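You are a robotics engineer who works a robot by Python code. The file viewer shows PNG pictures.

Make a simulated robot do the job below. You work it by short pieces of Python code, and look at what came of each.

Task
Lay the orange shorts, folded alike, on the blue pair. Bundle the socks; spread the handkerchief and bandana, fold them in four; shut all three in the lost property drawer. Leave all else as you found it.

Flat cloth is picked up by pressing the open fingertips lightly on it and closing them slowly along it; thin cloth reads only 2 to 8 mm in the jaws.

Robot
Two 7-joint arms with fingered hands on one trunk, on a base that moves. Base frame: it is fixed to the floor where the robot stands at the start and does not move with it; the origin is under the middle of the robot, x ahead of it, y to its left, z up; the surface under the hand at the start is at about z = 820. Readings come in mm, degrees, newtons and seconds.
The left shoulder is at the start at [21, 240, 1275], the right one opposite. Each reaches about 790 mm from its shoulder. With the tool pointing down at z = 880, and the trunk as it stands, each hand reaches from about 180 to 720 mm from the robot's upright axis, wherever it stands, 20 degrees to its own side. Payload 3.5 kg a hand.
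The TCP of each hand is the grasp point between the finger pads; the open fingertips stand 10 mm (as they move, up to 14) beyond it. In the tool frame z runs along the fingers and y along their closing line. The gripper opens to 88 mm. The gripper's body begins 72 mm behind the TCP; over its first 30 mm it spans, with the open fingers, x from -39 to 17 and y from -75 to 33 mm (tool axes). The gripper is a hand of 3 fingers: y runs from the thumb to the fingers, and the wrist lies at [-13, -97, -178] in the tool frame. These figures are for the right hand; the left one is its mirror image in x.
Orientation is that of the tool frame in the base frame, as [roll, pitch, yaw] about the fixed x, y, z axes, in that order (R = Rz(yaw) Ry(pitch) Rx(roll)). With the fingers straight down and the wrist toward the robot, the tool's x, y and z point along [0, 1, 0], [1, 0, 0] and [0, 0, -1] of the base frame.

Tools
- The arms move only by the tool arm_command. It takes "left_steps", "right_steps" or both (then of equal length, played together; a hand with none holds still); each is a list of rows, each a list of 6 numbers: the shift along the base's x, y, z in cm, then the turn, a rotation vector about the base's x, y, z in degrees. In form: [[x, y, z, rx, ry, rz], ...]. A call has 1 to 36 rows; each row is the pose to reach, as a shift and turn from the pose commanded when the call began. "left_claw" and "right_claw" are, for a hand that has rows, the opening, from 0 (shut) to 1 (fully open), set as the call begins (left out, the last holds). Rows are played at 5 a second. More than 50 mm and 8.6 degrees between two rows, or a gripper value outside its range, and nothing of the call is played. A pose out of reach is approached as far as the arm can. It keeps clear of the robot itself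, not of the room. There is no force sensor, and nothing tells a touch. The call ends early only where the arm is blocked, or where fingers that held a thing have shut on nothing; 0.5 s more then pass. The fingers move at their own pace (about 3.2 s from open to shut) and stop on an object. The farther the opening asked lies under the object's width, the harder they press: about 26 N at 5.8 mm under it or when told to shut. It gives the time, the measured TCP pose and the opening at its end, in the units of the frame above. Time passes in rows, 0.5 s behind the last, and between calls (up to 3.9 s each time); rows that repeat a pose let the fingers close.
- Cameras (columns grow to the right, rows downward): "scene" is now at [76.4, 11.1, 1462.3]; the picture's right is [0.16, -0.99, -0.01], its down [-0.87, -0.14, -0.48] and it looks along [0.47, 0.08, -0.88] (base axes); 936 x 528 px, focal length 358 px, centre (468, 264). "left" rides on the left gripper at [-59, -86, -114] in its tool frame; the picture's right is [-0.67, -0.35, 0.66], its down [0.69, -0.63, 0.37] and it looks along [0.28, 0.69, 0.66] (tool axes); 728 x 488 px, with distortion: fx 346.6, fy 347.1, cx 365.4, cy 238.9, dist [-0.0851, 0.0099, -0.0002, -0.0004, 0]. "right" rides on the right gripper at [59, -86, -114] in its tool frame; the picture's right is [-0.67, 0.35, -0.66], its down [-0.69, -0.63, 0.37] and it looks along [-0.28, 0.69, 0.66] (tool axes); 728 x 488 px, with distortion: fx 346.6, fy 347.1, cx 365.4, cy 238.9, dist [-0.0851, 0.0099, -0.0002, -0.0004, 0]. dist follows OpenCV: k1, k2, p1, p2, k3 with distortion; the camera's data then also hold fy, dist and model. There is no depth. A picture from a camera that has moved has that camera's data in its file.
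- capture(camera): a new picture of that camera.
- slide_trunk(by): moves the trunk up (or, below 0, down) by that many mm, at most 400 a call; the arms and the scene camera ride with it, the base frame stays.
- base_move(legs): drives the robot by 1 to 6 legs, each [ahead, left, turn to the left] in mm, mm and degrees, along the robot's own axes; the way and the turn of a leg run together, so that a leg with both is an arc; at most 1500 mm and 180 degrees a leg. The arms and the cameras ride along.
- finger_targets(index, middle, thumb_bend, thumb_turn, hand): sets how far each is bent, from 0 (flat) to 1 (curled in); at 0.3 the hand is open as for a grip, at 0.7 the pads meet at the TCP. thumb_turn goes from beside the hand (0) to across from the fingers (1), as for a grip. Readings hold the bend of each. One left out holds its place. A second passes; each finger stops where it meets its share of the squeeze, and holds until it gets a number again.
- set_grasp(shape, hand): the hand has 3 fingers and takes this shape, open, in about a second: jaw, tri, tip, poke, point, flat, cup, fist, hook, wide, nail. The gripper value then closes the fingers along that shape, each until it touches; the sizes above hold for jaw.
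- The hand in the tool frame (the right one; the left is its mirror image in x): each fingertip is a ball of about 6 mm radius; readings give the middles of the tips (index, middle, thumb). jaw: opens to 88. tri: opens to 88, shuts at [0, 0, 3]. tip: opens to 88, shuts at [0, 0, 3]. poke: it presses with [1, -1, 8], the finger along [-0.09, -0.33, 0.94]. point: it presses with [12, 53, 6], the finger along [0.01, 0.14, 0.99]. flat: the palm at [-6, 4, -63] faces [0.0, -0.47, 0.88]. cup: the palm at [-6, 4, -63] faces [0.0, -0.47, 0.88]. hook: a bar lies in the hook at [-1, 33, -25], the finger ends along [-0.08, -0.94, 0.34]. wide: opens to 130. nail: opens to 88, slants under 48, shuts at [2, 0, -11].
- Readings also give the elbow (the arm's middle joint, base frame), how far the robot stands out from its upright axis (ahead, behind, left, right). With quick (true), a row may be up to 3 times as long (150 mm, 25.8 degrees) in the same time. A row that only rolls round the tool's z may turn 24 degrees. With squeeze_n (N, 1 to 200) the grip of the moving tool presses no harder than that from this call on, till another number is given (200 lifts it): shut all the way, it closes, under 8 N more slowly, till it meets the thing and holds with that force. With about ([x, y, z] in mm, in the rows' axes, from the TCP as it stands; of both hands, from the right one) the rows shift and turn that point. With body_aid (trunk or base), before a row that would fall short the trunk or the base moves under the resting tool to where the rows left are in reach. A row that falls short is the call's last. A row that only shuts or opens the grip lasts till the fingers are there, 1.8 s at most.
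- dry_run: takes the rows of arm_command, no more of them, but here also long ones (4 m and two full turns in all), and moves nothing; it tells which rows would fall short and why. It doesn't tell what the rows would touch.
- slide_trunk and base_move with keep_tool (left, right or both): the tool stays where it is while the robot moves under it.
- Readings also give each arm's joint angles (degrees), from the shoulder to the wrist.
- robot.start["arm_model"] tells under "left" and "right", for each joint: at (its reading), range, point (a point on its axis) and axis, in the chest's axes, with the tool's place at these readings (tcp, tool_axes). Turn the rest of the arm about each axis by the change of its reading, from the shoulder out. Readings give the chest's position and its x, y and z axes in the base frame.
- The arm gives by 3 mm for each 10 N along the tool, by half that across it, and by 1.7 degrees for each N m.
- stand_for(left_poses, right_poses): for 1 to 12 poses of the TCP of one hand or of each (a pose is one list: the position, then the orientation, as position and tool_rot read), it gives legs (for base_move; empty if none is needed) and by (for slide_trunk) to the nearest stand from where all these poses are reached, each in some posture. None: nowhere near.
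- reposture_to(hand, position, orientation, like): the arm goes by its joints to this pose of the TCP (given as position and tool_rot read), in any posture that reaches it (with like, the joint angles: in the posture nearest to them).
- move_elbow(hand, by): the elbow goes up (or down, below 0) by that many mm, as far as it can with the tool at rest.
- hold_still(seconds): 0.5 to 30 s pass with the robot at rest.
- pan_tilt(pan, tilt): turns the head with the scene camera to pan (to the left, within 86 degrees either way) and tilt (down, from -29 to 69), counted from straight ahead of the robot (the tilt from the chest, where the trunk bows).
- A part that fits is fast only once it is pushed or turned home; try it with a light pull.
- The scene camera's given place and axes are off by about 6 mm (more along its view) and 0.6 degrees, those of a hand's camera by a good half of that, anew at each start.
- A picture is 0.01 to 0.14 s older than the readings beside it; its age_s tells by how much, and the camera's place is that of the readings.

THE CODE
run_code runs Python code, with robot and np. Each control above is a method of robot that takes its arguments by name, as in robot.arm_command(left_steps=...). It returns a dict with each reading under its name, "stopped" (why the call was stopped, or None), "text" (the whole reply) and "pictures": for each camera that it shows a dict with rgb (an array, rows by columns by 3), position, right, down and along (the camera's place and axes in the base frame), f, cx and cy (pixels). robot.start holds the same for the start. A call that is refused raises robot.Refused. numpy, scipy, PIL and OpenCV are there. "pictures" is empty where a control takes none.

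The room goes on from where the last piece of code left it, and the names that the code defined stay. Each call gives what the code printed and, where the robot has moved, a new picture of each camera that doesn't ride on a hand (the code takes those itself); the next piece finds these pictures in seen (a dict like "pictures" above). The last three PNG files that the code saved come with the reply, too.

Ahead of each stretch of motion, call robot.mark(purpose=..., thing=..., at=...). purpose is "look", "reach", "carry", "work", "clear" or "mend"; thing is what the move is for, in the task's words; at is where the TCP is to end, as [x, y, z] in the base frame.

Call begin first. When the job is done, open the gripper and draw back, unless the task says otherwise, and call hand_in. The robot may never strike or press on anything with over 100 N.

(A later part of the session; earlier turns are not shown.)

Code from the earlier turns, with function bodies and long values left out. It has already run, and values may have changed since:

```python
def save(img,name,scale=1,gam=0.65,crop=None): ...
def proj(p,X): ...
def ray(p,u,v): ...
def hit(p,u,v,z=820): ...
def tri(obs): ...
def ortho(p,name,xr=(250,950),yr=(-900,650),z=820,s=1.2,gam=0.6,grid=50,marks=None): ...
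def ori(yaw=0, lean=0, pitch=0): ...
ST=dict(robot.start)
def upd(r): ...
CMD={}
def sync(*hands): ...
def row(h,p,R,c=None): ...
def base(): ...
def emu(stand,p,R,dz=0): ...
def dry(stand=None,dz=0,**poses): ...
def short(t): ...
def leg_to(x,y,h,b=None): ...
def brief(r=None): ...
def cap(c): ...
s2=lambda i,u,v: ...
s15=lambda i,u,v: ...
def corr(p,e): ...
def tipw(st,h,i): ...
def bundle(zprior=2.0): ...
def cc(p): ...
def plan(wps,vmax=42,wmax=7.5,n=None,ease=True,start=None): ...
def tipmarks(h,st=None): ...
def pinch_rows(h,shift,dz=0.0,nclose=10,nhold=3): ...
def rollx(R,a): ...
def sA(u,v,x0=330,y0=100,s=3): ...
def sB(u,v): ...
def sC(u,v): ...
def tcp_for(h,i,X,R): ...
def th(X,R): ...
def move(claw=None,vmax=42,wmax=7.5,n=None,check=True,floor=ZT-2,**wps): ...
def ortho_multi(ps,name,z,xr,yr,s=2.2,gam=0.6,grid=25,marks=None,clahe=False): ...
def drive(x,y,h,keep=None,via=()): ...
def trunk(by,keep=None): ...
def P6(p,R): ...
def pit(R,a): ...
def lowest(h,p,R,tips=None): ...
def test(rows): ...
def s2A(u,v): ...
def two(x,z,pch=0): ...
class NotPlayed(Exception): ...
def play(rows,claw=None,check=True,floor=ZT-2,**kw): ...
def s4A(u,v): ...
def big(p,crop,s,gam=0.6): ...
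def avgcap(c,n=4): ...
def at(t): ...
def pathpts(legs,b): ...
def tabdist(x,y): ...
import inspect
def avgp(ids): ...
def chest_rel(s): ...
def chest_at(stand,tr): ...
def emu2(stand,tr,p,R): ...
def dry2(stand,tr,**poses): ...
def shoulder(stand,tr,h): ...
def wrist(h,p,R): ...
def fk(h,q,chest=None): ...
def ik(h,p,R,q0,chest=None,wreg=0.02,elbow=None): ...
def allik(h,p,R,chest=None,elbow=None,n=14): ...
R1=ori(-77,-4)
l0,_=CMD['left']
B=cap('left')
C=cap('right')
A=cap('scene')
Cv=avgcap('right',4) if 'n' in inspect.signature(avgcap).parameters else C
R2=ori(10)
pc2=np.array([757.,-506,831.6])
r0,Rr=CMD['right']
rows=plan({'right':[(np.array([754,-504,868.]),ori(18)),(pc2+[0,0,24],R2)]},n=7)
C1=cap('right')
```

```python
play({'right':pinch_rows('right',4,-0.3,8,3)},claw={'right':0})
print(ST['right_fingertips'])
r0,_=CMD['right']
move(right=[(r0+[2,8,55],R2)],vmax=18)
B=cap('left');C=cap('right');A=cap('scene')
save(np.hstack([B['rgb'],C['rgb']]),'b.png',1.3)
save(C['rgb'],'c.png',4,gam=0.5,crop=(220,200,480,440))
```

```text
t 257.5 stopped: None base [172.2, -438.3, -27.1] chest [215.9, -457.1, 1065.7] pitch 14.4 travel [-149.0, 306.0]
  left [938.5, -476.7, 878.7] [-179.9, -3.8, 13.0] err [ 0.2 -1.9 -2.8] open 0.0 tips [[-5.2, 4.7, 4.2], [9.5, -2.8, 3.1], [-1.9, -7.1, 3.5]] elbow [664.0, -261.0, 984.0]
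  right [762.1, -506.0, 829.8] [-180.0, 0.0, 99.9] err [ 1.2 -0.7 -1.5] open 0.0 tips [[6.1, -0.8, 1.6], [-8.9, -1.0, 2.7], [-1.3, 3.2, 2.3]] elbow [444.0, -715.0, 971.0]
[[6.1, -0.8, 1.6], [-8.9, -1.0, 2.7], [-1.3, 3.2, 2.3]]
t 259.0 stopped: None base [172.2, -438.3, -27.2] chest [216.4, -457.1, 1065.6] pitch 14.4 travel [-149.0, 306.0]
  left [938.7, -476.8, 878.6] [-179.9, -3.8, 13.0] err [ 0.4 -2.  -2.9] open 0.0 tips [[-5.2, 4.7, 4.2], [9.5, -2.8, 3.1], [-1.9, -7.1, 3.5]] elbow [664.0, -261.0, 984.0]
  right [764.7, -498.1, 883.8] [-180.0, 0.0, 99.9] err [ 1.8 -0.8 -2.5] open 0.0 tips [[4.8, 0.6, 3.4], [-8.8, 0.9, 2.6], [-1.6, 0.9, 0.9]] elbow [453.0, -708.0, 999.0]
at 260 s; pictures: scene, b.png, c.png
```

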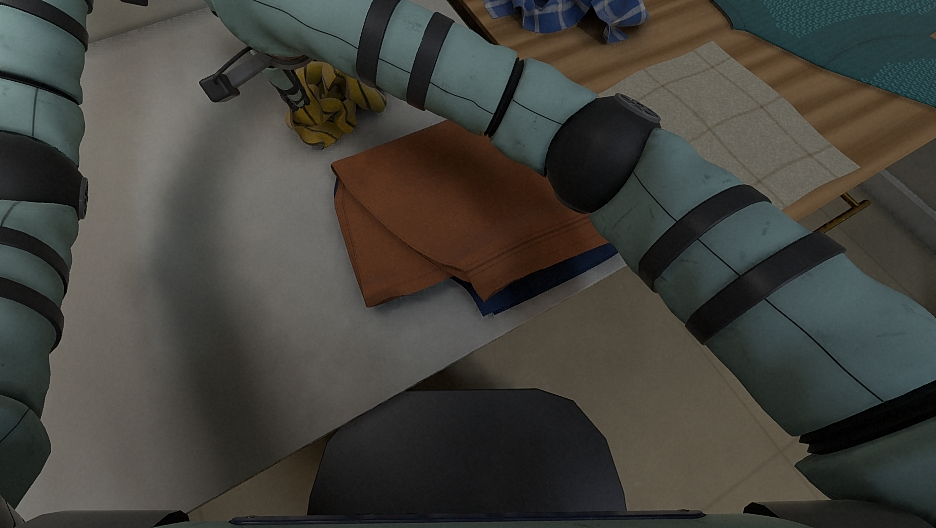

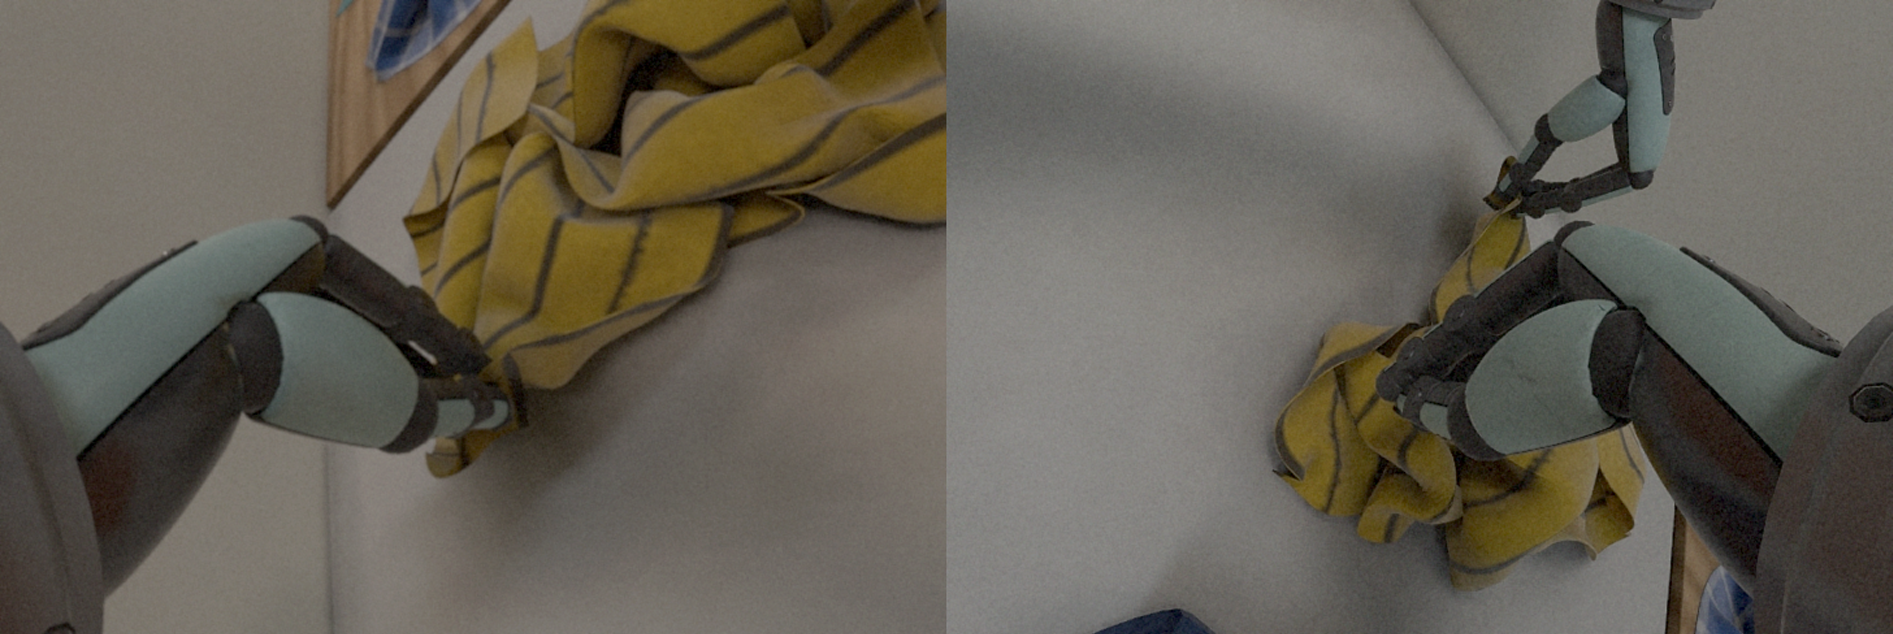

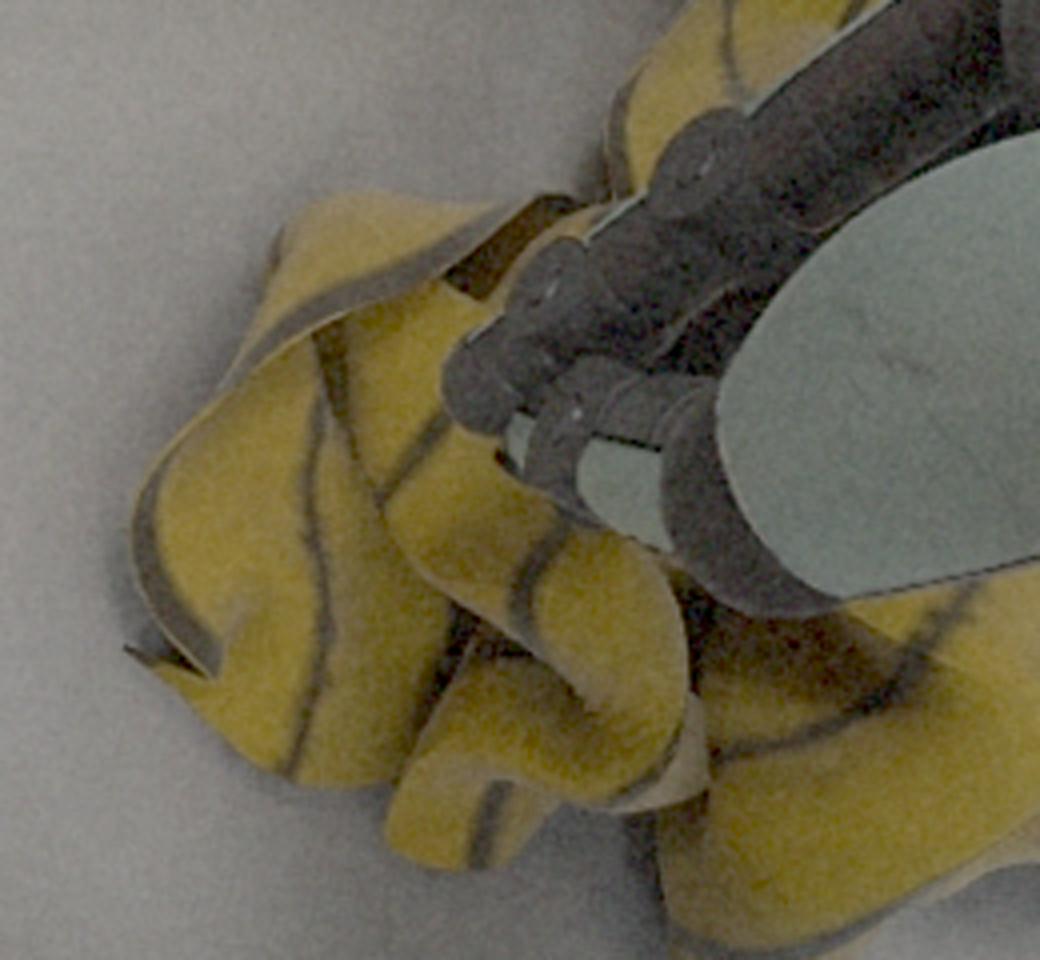

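```python
Cv=avgcap('right',4); Av=avgcap('scene',4); Bv=avgcap('left',3)
ortho_multi([Av,Cv],'c.png',826,(690,870),(-580,-440),s=6,gam=0.5)
save(Av['rgb'],'a.png',10,gam=0.5,crop=(270,70,380,165))
pc=np.array([752,-494,831.5])
for ps,ln in ((60,0),(62,8),(70,12),(80,15)):
    print(ps,ln,int(np.linalg.norm(wrist('right',pc,ori(ps,ln))-shoulder(tuple(base()),-200,'right'))),dry(right=[(pc+[0,0,40],ori(ps,ln)),(pc,ori(ps,ln))]))
```

```text
60 0 587 every row is in reach
62 8 570 every row is in reach
70 12 570 every row is in reach
80 15 575 every row is in reach
at 260 s; pictures: scene, c.png, a.png
```

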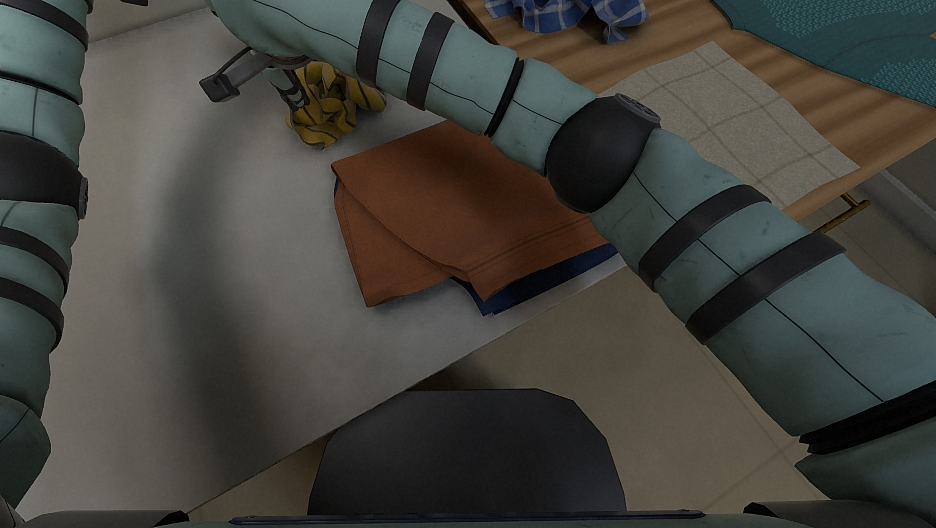

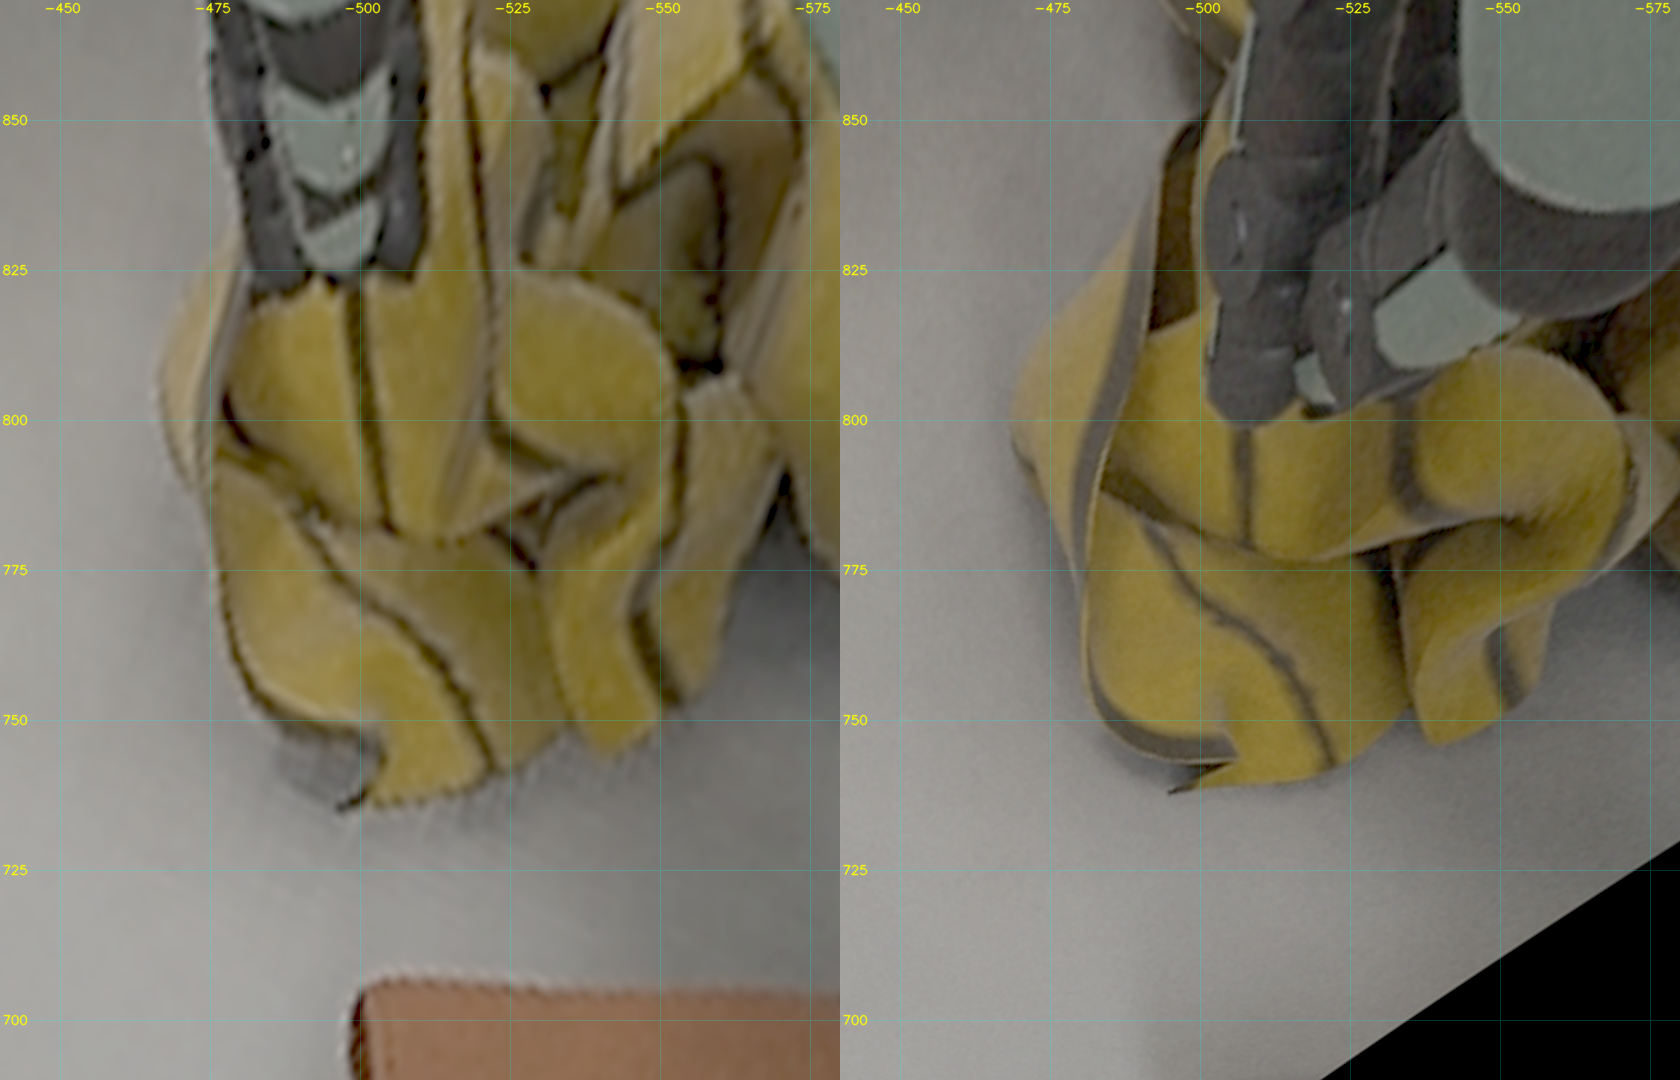

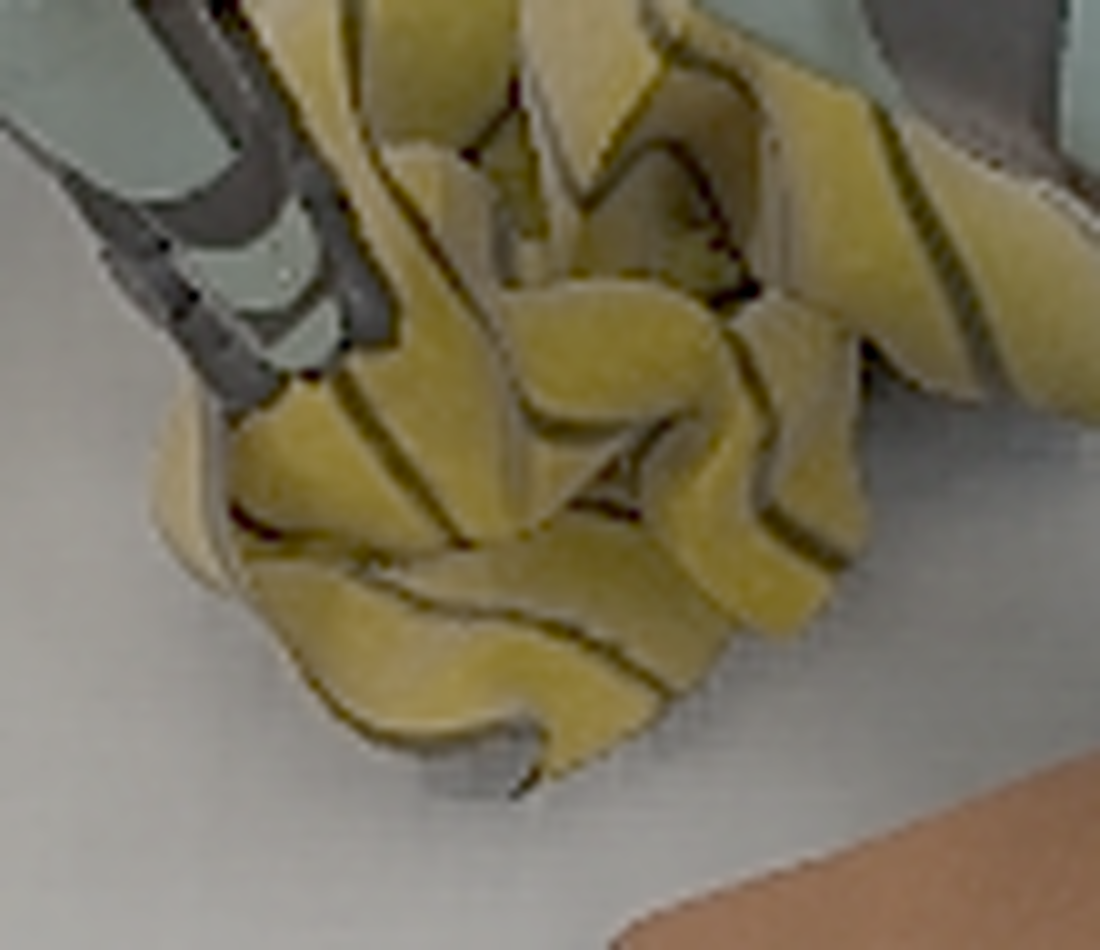

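```python
R2=ori(76,9); pc2=np.array([754.,-492.5,830.8])
robot.mark(purpose='mend',thing='bandana corner, pinch across its standing edge',at=pc2.tolist())
rows=plan({'right':[(np.array([757,-494,880.]),ori(50,5)),(pc2+[0,0,30],R2)]},n=10)
print(dry(right=rows['right']+[(pc2,R2)]))
play(rows,claw={'right':0.52})
mk=[t-[0,0,30] for t in tipmarks('right')]; print(np.round(mk,1))
C1=cap('right')
move(right=[(pc2,R2)],vmax=12)
print(np.round(tipmarks('right'),1))
C2=cap('right'); A=cap('scene')
save(np.hstack([C1['rgb'][190:450,220:480],C2['rgb'][190:450,220:480]]),'b.png',3.5,gam=0.5)
save(A['rgb'],'a.png',8,gam=0.5,crop=(260,70,390,175))
```

```text
every row is in reach
t 261.9 stopped: None base [172.2, -438.3, -27.2] chest [216.6, -457.2, 1065.5] pitch 14.4 travel [-149.0, 306.0]
  left [938.8, -476.8, 878.5] [-179.9, -3.8, 13.0] err [ 0.5 -2.  -3. ] open 0.0 tips [[-5.2, 4.7, 4.2], [9.5, -2.8, 3.1], [-1.9, -7.1, 3.5]] elbow [664.0, -261.0, 984.0]
  right [756.1, -493.2, 858.5] [-180.0, 8.9, 166.0] err [ 2.1 -0.7 -2.3] open 45.2 tips [[4.5, 28.0, 3.3], [-9.7, 28.1, 2.7], [-0.3, -29.6, 2.0]] elbow [456.0, -708.0, 1009.0]
[[ 759.1 -465.1  824.5]
 [ 772.6 -468.4  827.3]
 [ 749.5 -522.1  826.6]]
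t 263.2 stopped: None base [172.2, -438.3, -27.2] chest [215.8, -457.3, 1065.0] pitch 14.4 travel [-149.0, 306.0]
  left [938.2, -476.7, 878.9] [-179.9, -3.9, 13.0] err [-0.1 -1.9 -2.6] open 0.0 tips [[-5.2, 4.7, 4.2], [9.5, -2.8, 3.1], [-1.9, -7.1, 3.5]] elbow [664.0, -261.0, 984.0]
  right [755.9, -492.6, 830.5] [179.8, 8.8, 165.9] err [ 1.9 -0.1 -0.3] open 45.1 tips [[4.5, 28.0, 3.3], [-9.7, 28.1, 2.7], [-0.3, -29.6, 2.0]] elbow [455.0, -708.0, 1003.0]
[[ 758.9 -464.5  826.6]
 [ 772.4 -467.8  829.4]
 [ 749.3 -521.5  828.5]]
at 263 s; pictures: scene, b.png, a.png
```

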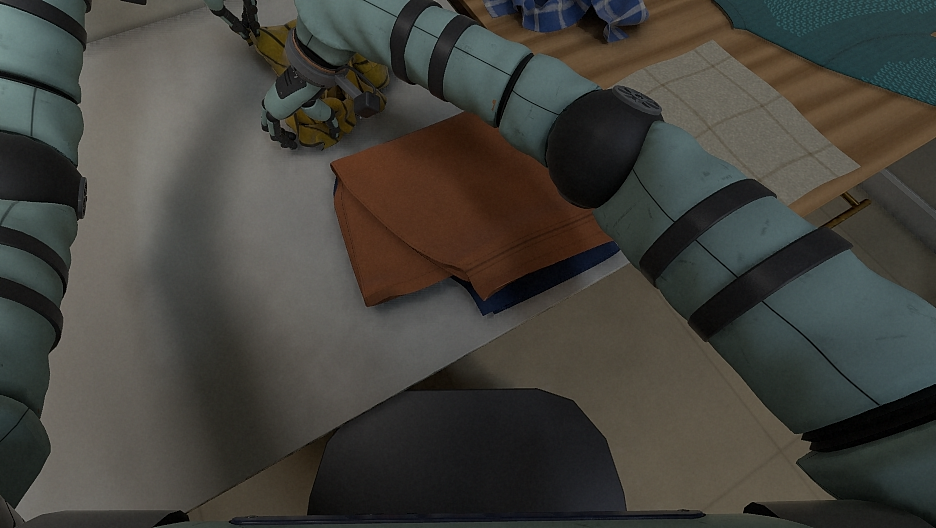

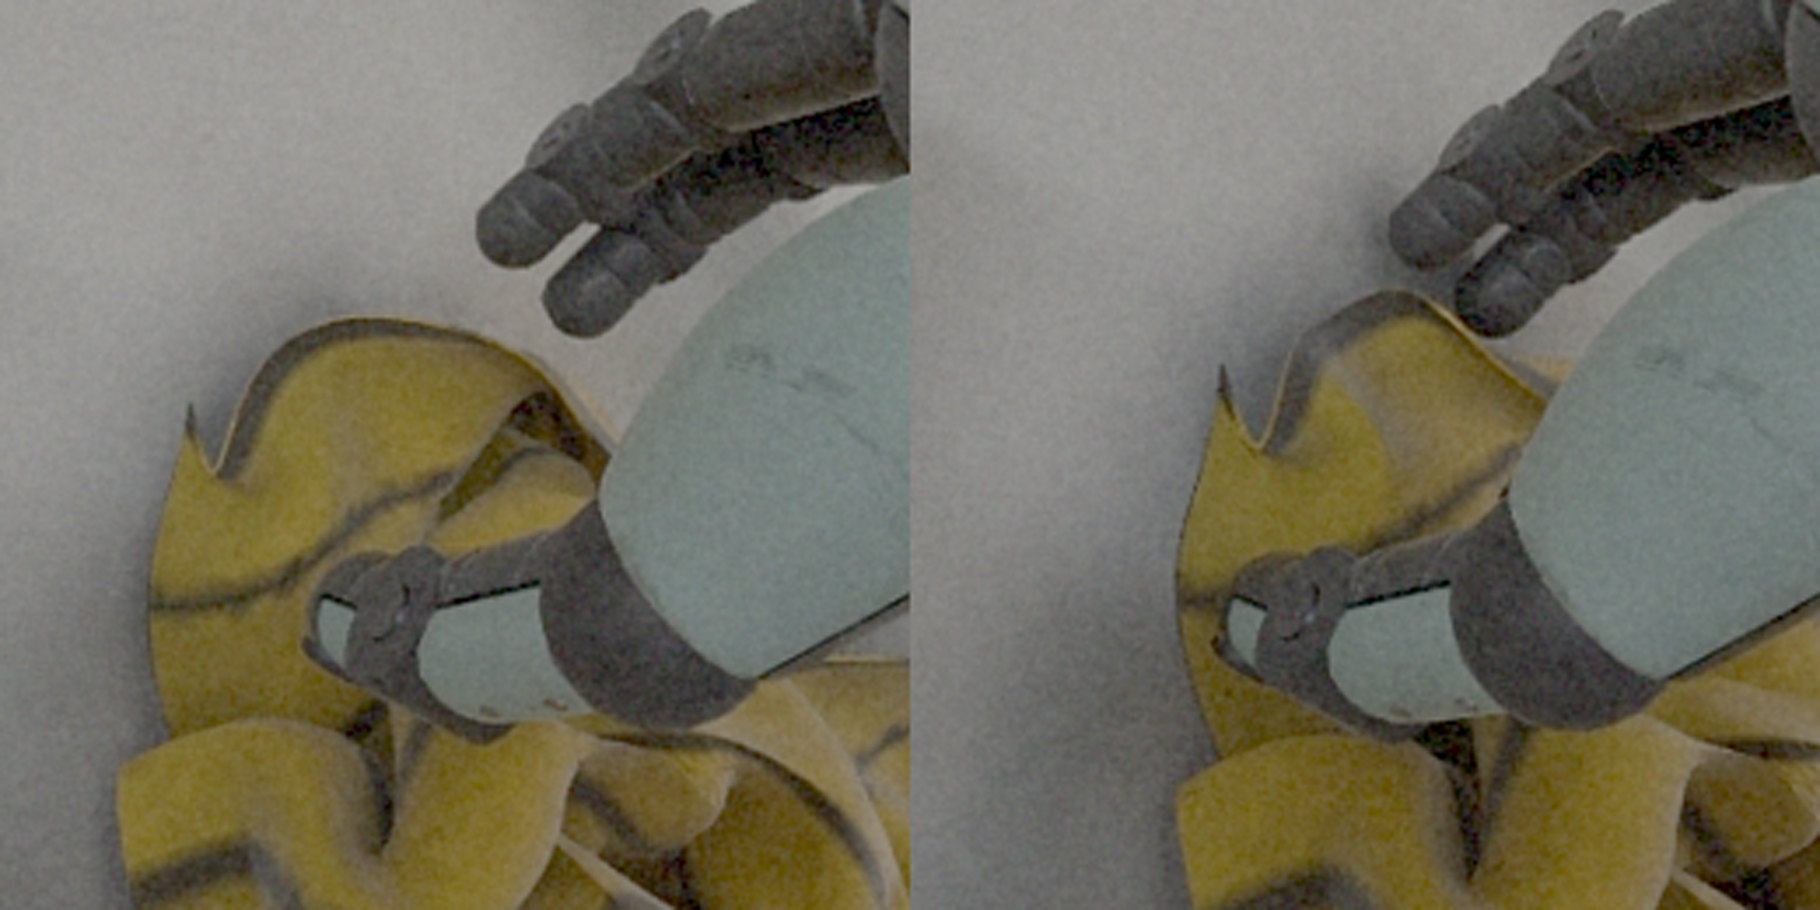

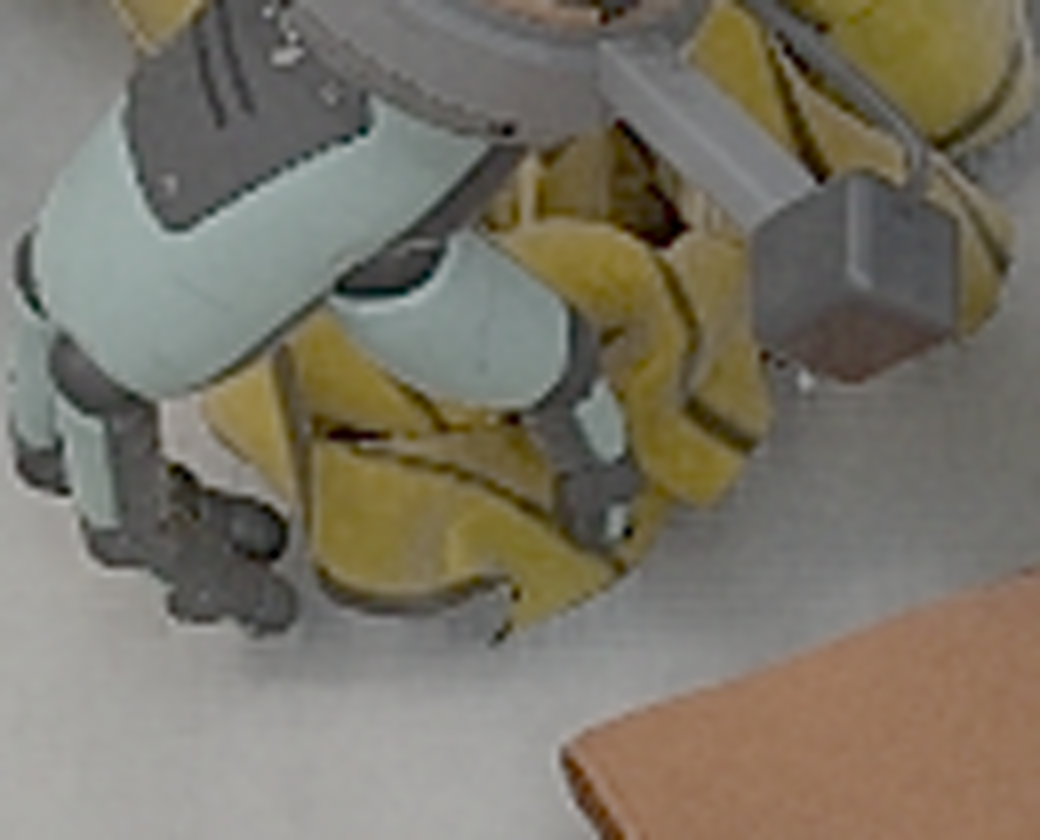

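```python
p0,_=CMD['right']; R2b=ori(76,7,1.5)
rows=[(p0+[0,0,-0.6],R2b)]*12
play({'right':rows},claw={'right':0})
print(ST['right_fingertips'])
C2=cap('right'); A=cap('scene')
save(C2['rgb'],'b.png',3.5,gam=0.5,crop=(220,190,480,450))
save(A['rgb'],'a.png',8,gam=0.5,crop=(260,70,390,175))
```

```text
t 266.0 stopped: None base [172.2, -438.4, -27.2] chest [216.1, -457.3, 1064.8] pitch 14.4 travel [-149.0, 306.0]
  left [938.5, -476.7, 878.8] [-179.9, -3.8, 13.0] err [ 0.2 -1.9 -2.7] open 0.0 tips [[-5.2, 4.7, 4.2], [9.5, -2.8, 3.1], [-1.9, -7.1, 3.5]] elbow [664.0, -261.0, 984.0]
  right [755.9, -492.5, 829.8] [178.4, 7.1, 165.6] err [ 1.9  0.  -0.4] open 0.0 tips [[4.3, -4.4, 0.9], [-8.8, -2.9, 1.4], [1.2, -16.2, 1.8]] elbow [455.0, -705.0, 1003.0]
[[4.3, -4.4, 0.9], [-8.8, -2.9, 1.4], [1.2, -16.2, 1.8]]
at 267 s; pictures: scene, b.png, a.png
```

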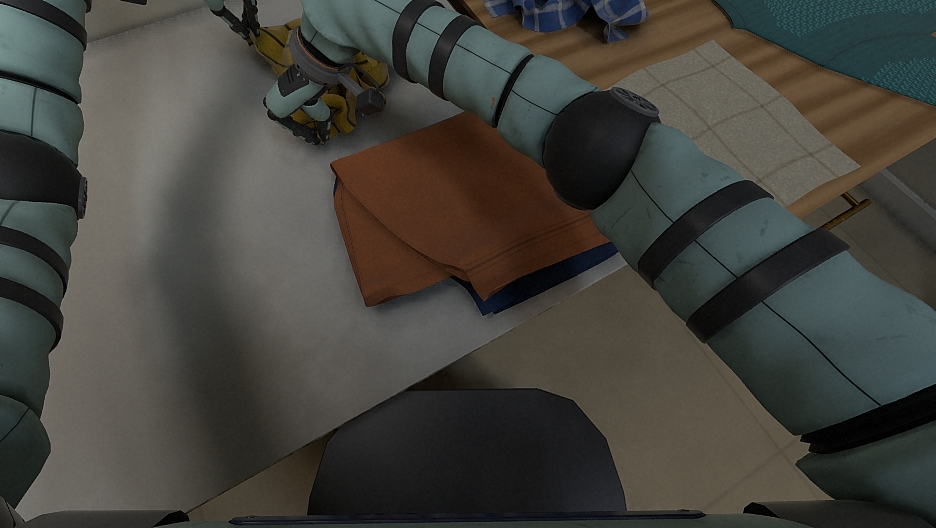

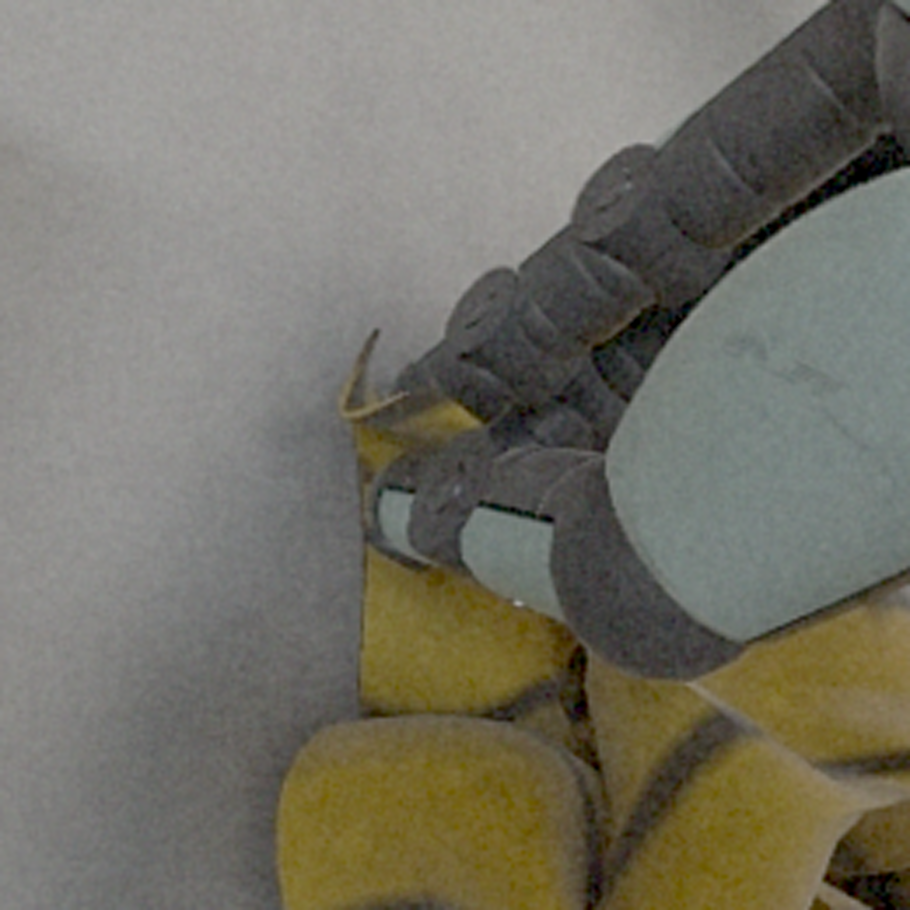

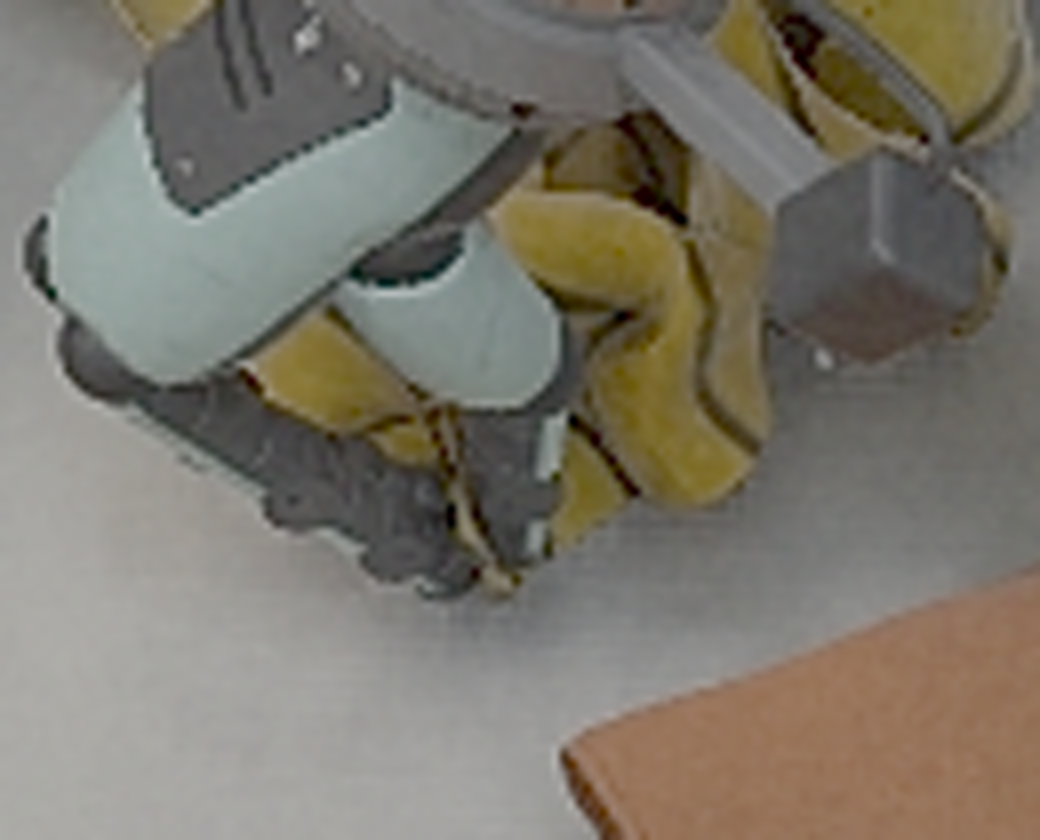

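```python
robot.mark(purpose='work',thing='spread the bandana',at=[830,-240,1000])
l0,_=CMD['left']; r0,Rr=CMD['right']
rows=plan({'left':[(l0+[-8,20,35],ori(-76,-4)),(np.array([880,-350,975.]),ori(-68,-4)),(np.array([825,-240,1000.]),ori(-60,-2))],
           'right':[(r0+[0,3,50],ori(75,8,1)),(np.array([752,-478,955.]),ori(72,9)),(np.array([750,-470,990.]),ori(68,10))]},vmax=28)
print(len(rows['left']),dry(**rows))
play(rows)
B=cap('left');C=cap('right');A=cap('scene')
save(np.hstack([B['rgb'],C['rgb']]),'b.png',1.3)
```

```text
13 every row is in reach
t 270.0 stopped: None base [172.2, -438.3, -27.1] chest [216.1, -456.1, 1065.2] pitch 14.4 travel [-149.0, 306.0]
  left [825.8, -241.5, 997.1] [-179.8, -1.9, 30.1] err [ 0.8 -1.5 -2.9] open 0.0 tips [[-5.2, 4.7, 4.2], [9.5, -2.8, 3.1], [-2.5, -5.9, 2.5]] elbow [563.0, -40.0, 1027.0]
  right [752.3, -470.8, 987.6] [-179.8, 9.7, 157.9] err [ 2.3 -0.8 -2.4] open 0.0 tips [[3.8, -3.7, 2.5], [-9.8, -2.8, 2.7], [-0.4, -15.9, 1.5]] elbow [463.0, -707.0, 1095.0]
at 270 s; pictures: scene, b.png
```

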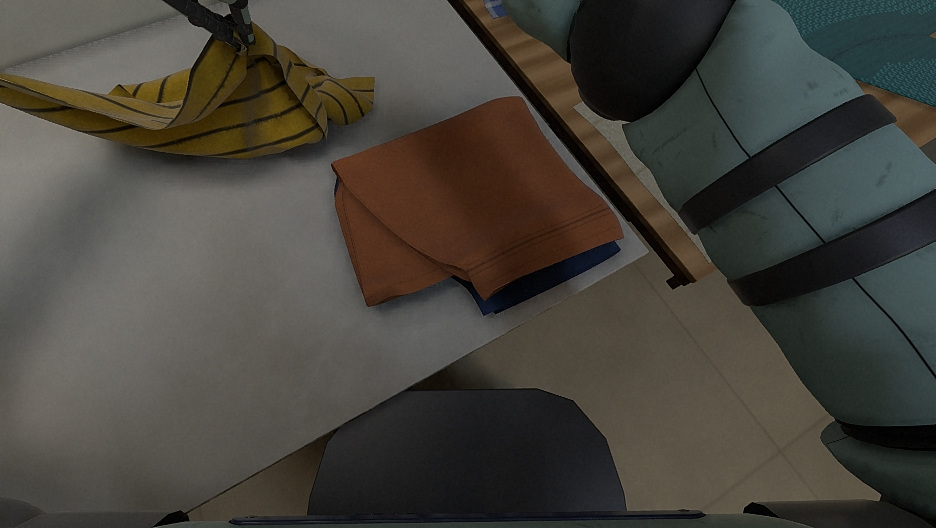

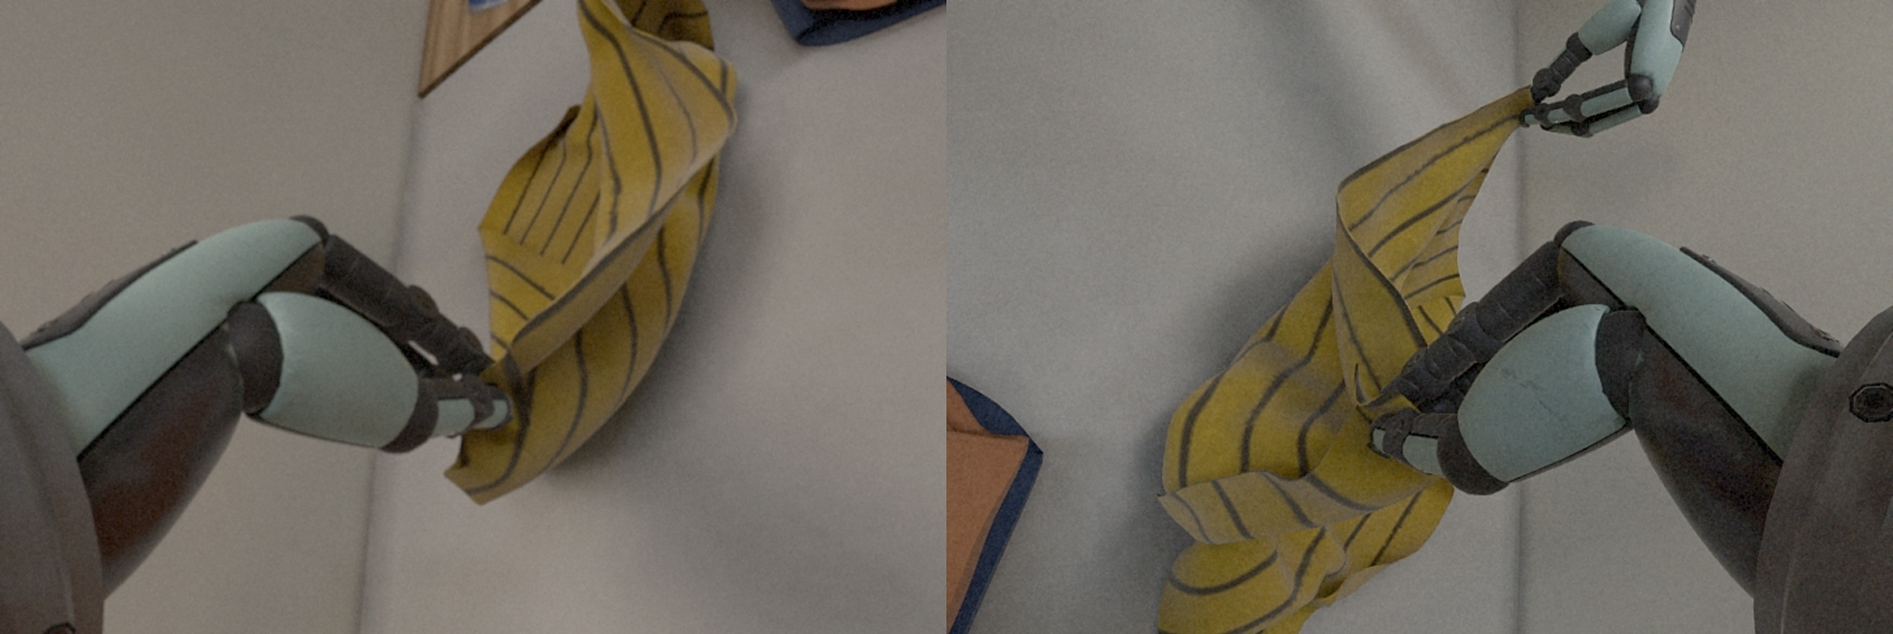

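```python
drive(172,-130,0,keep='both')
print(ST['left_joint angles'],ST['right_joint angles'])
B=cap('left');C=cap('right');A=cap('scene')
save(np.hstack([B['rgb'],C['rgb']]),'b.png',1.3)
```

```text
t 277.1 stopped: None base [174.2, -124.9, -0.5] chest [222.9, -132.8, 1066.2] pitch 14.3 travel [-149.0, 305.0]
  left [827.2, -249.9, 997.6] [-179.8, -2.1, 29.6] err [0. 0. 0.] open 0.0 tips [[-5.2, 4.7, 4.2], [9.5, -2.8, 3.1], [-2.5, -5.9, 2.5]] elbow [573.0, 15.0, 1086.0]
  right [750.8, -478.4, 987.8] [179.8, 9.6, 157.8] err [0. 0. 0.] open 0.0 tips [[3.8, -3.7, 2.5], [-9.8, -2.8, 2.7], [-0.4, -15.9, 1.5]] elbow [430.0, -628.0, 1077.0]
[105.4, 9.4, -35.2, 40.1, 92.1, -90.4, 11.7] [69.2, 80.5, -32.2, 85.5, 137.1, -91.7, -22.0]
at 277 s; pictures: scene, b.png
```

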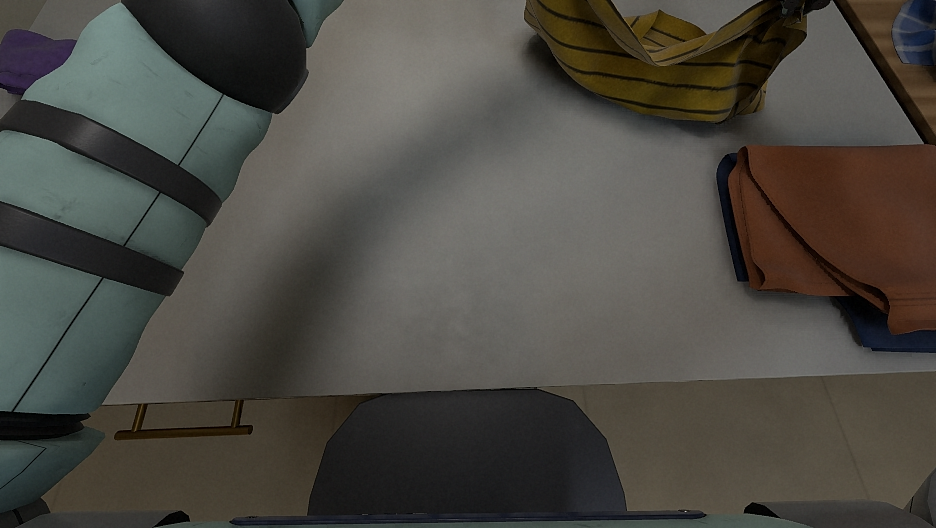

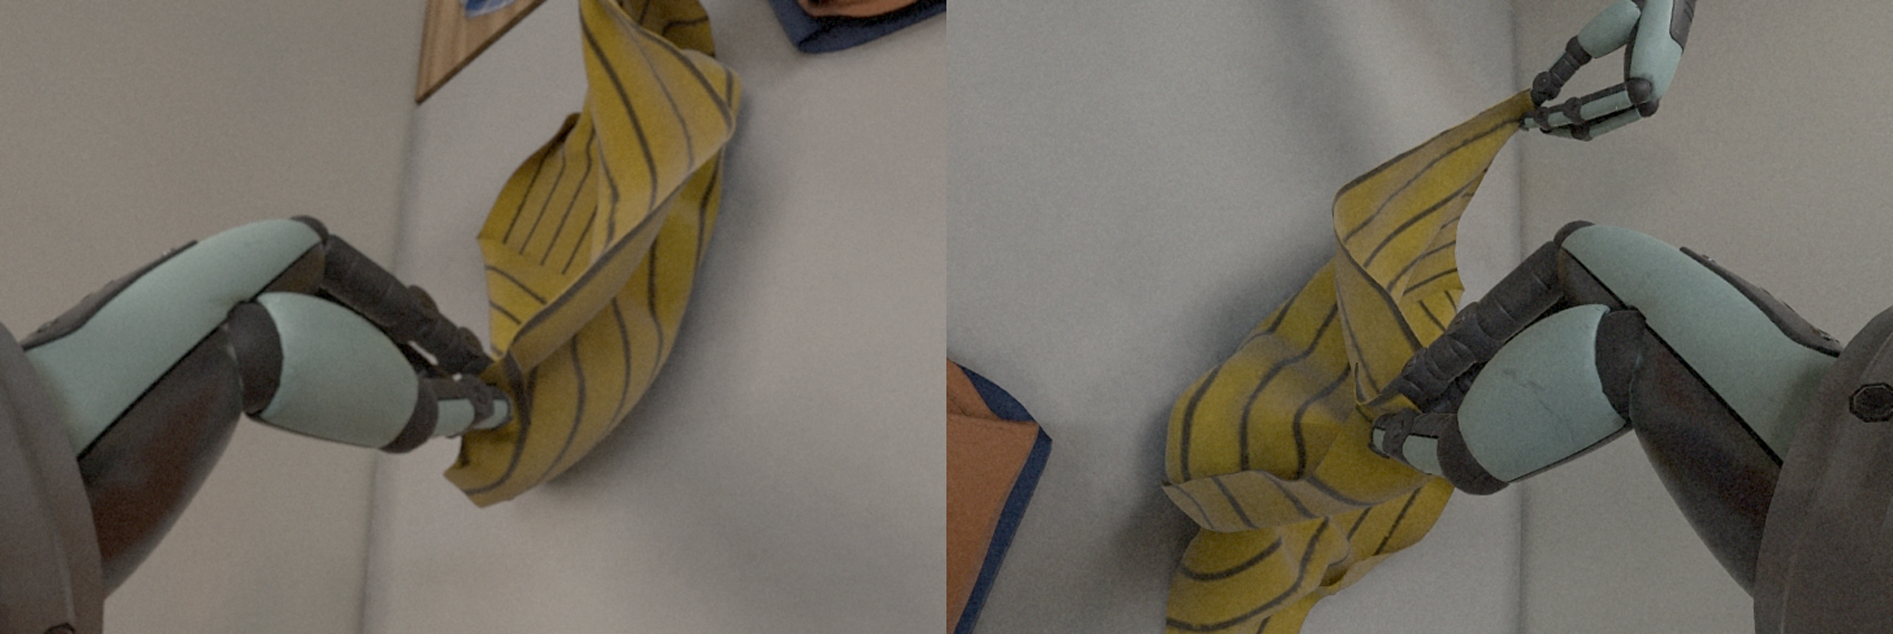

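```python
HANDLE_A=A
X=tri([(cc(A),655,62),(cc(C),301,150)]); print(X)
Xs=np.array(X[0] if isinstance(X,tuple) else X)[:3]
print(np.linalg.norm(Xs-tipmarks('left')[2])+np.linalg.norm(Xs-tipmarks('right')[2]))
rows=plan({'left':[(np.array([800,-90,1035.]),ori(-52,-1,3)),(np.array([770,30,1060.]),ori(-45,0,8))],
           'right':[(np.array([762,-365,1030.]),ori(68,14,3)),(np.array([765,-265,1060.]),ori(66,18,6))]},vmax=30)
print(len(rows['left']),dry(**rows))
ch=chest_at(tuple(base()),0)
for h in rows:
    p,R=rows[h][-1]; print(h,np.linalg.norm(wrist(h,p+[0,0,200],R)-shoulder(tuple(base()),0,h)))
```

```text
(array([ 738.66936808, -364.67650359,  930.29366557]), [array([0.1, 1.4]), array([ 2.2, -0.1])])
299.46043216504984
11 every row is in reach
left 518.1378142918469
right 508.3513197963178
at 277 s; pictures: scene
```

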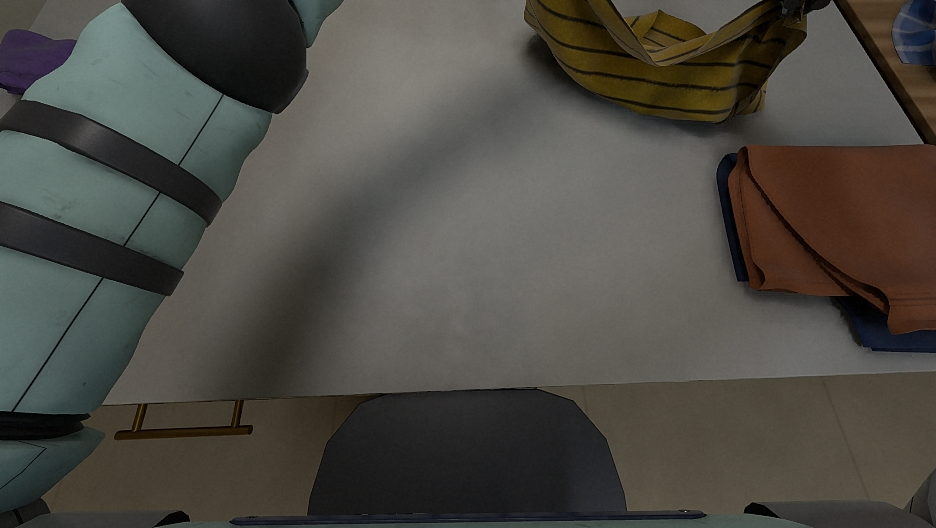

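```python
rows=plan({'left':[(np.array([800,-95,1030.]),ori(-52,-1,3)),(np.array([770,22,1045.]),ori(-45,0,8))],
           'right':[(np.array([762,-362,1025.]),ori(68,14,3)),(np.array([765,-263,1045.]),ori(66,18,6))]},vmax=28)
play(rows)
trunk(200)
B=cap('left');C=cap('right');A=cap('scene')
save(np.hstack([B['rgb'],C['rgb']]),'b.png',1.3)
save(A['rgb'],'a.png',1.6)
```

```text
t 280.2 stopped: None base [174.2, -125.0, -0.5] chest [223.3, -131.0, 1065.5] pitch 14.4 travel [-149.0, 305.0]
  left [769.1, 24.7, 1044.1] [172.2, 0.0, 44.9] err [-0.9  2.7 -0.9] open 0.0 tips [[-5.2, 4.7, 4.2], [9.5, -2.8, 3.1], [-2.5, -5.9, 2.5]] elbow [528.0, 276.0, 1031.0]
  right [765.2, -260.8, 1044.9] [173.6, 18.0, 154.1] err [ 0.2  2.2 -0.1] open 0.0 tips [[3.8, -3.7, 2.5], [-9.8, -2.8, 2.7], [-0.4, -15.9, 1.5]] elbow [516.0, -554.0, 1088.0]
t 283.5 stopped: None base [174.2, -125.0, -0.5] chest [158.6, -130.3, 1274.4] pitch 2.0 travel [-349.0, 105.0]
  left [770.9, 25.0, 1242.8] [171.9, -0.3, 44.8] err [0. 0. 0.] open 0.0 tips [[-5.2, 4.7, 4.2], [9.5, -2.8, 3.1], [-2.5, -5.9, 2.5]] elbow [474.0, 262.0, 1282.0]
  right [765.9, -260.6, 1243.3] [173.7, 17.8, 153.9] err [0. 0. 0.] open 0.0 tips [[3.8, -3.7, 2.5], [-9.8, -2.8, 2.7], [-0.4, -15.9, 1.5]] elbow [473.0, -520.0, 1299.0]
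at 284 s; pictures: scene, b.png, a.png
```

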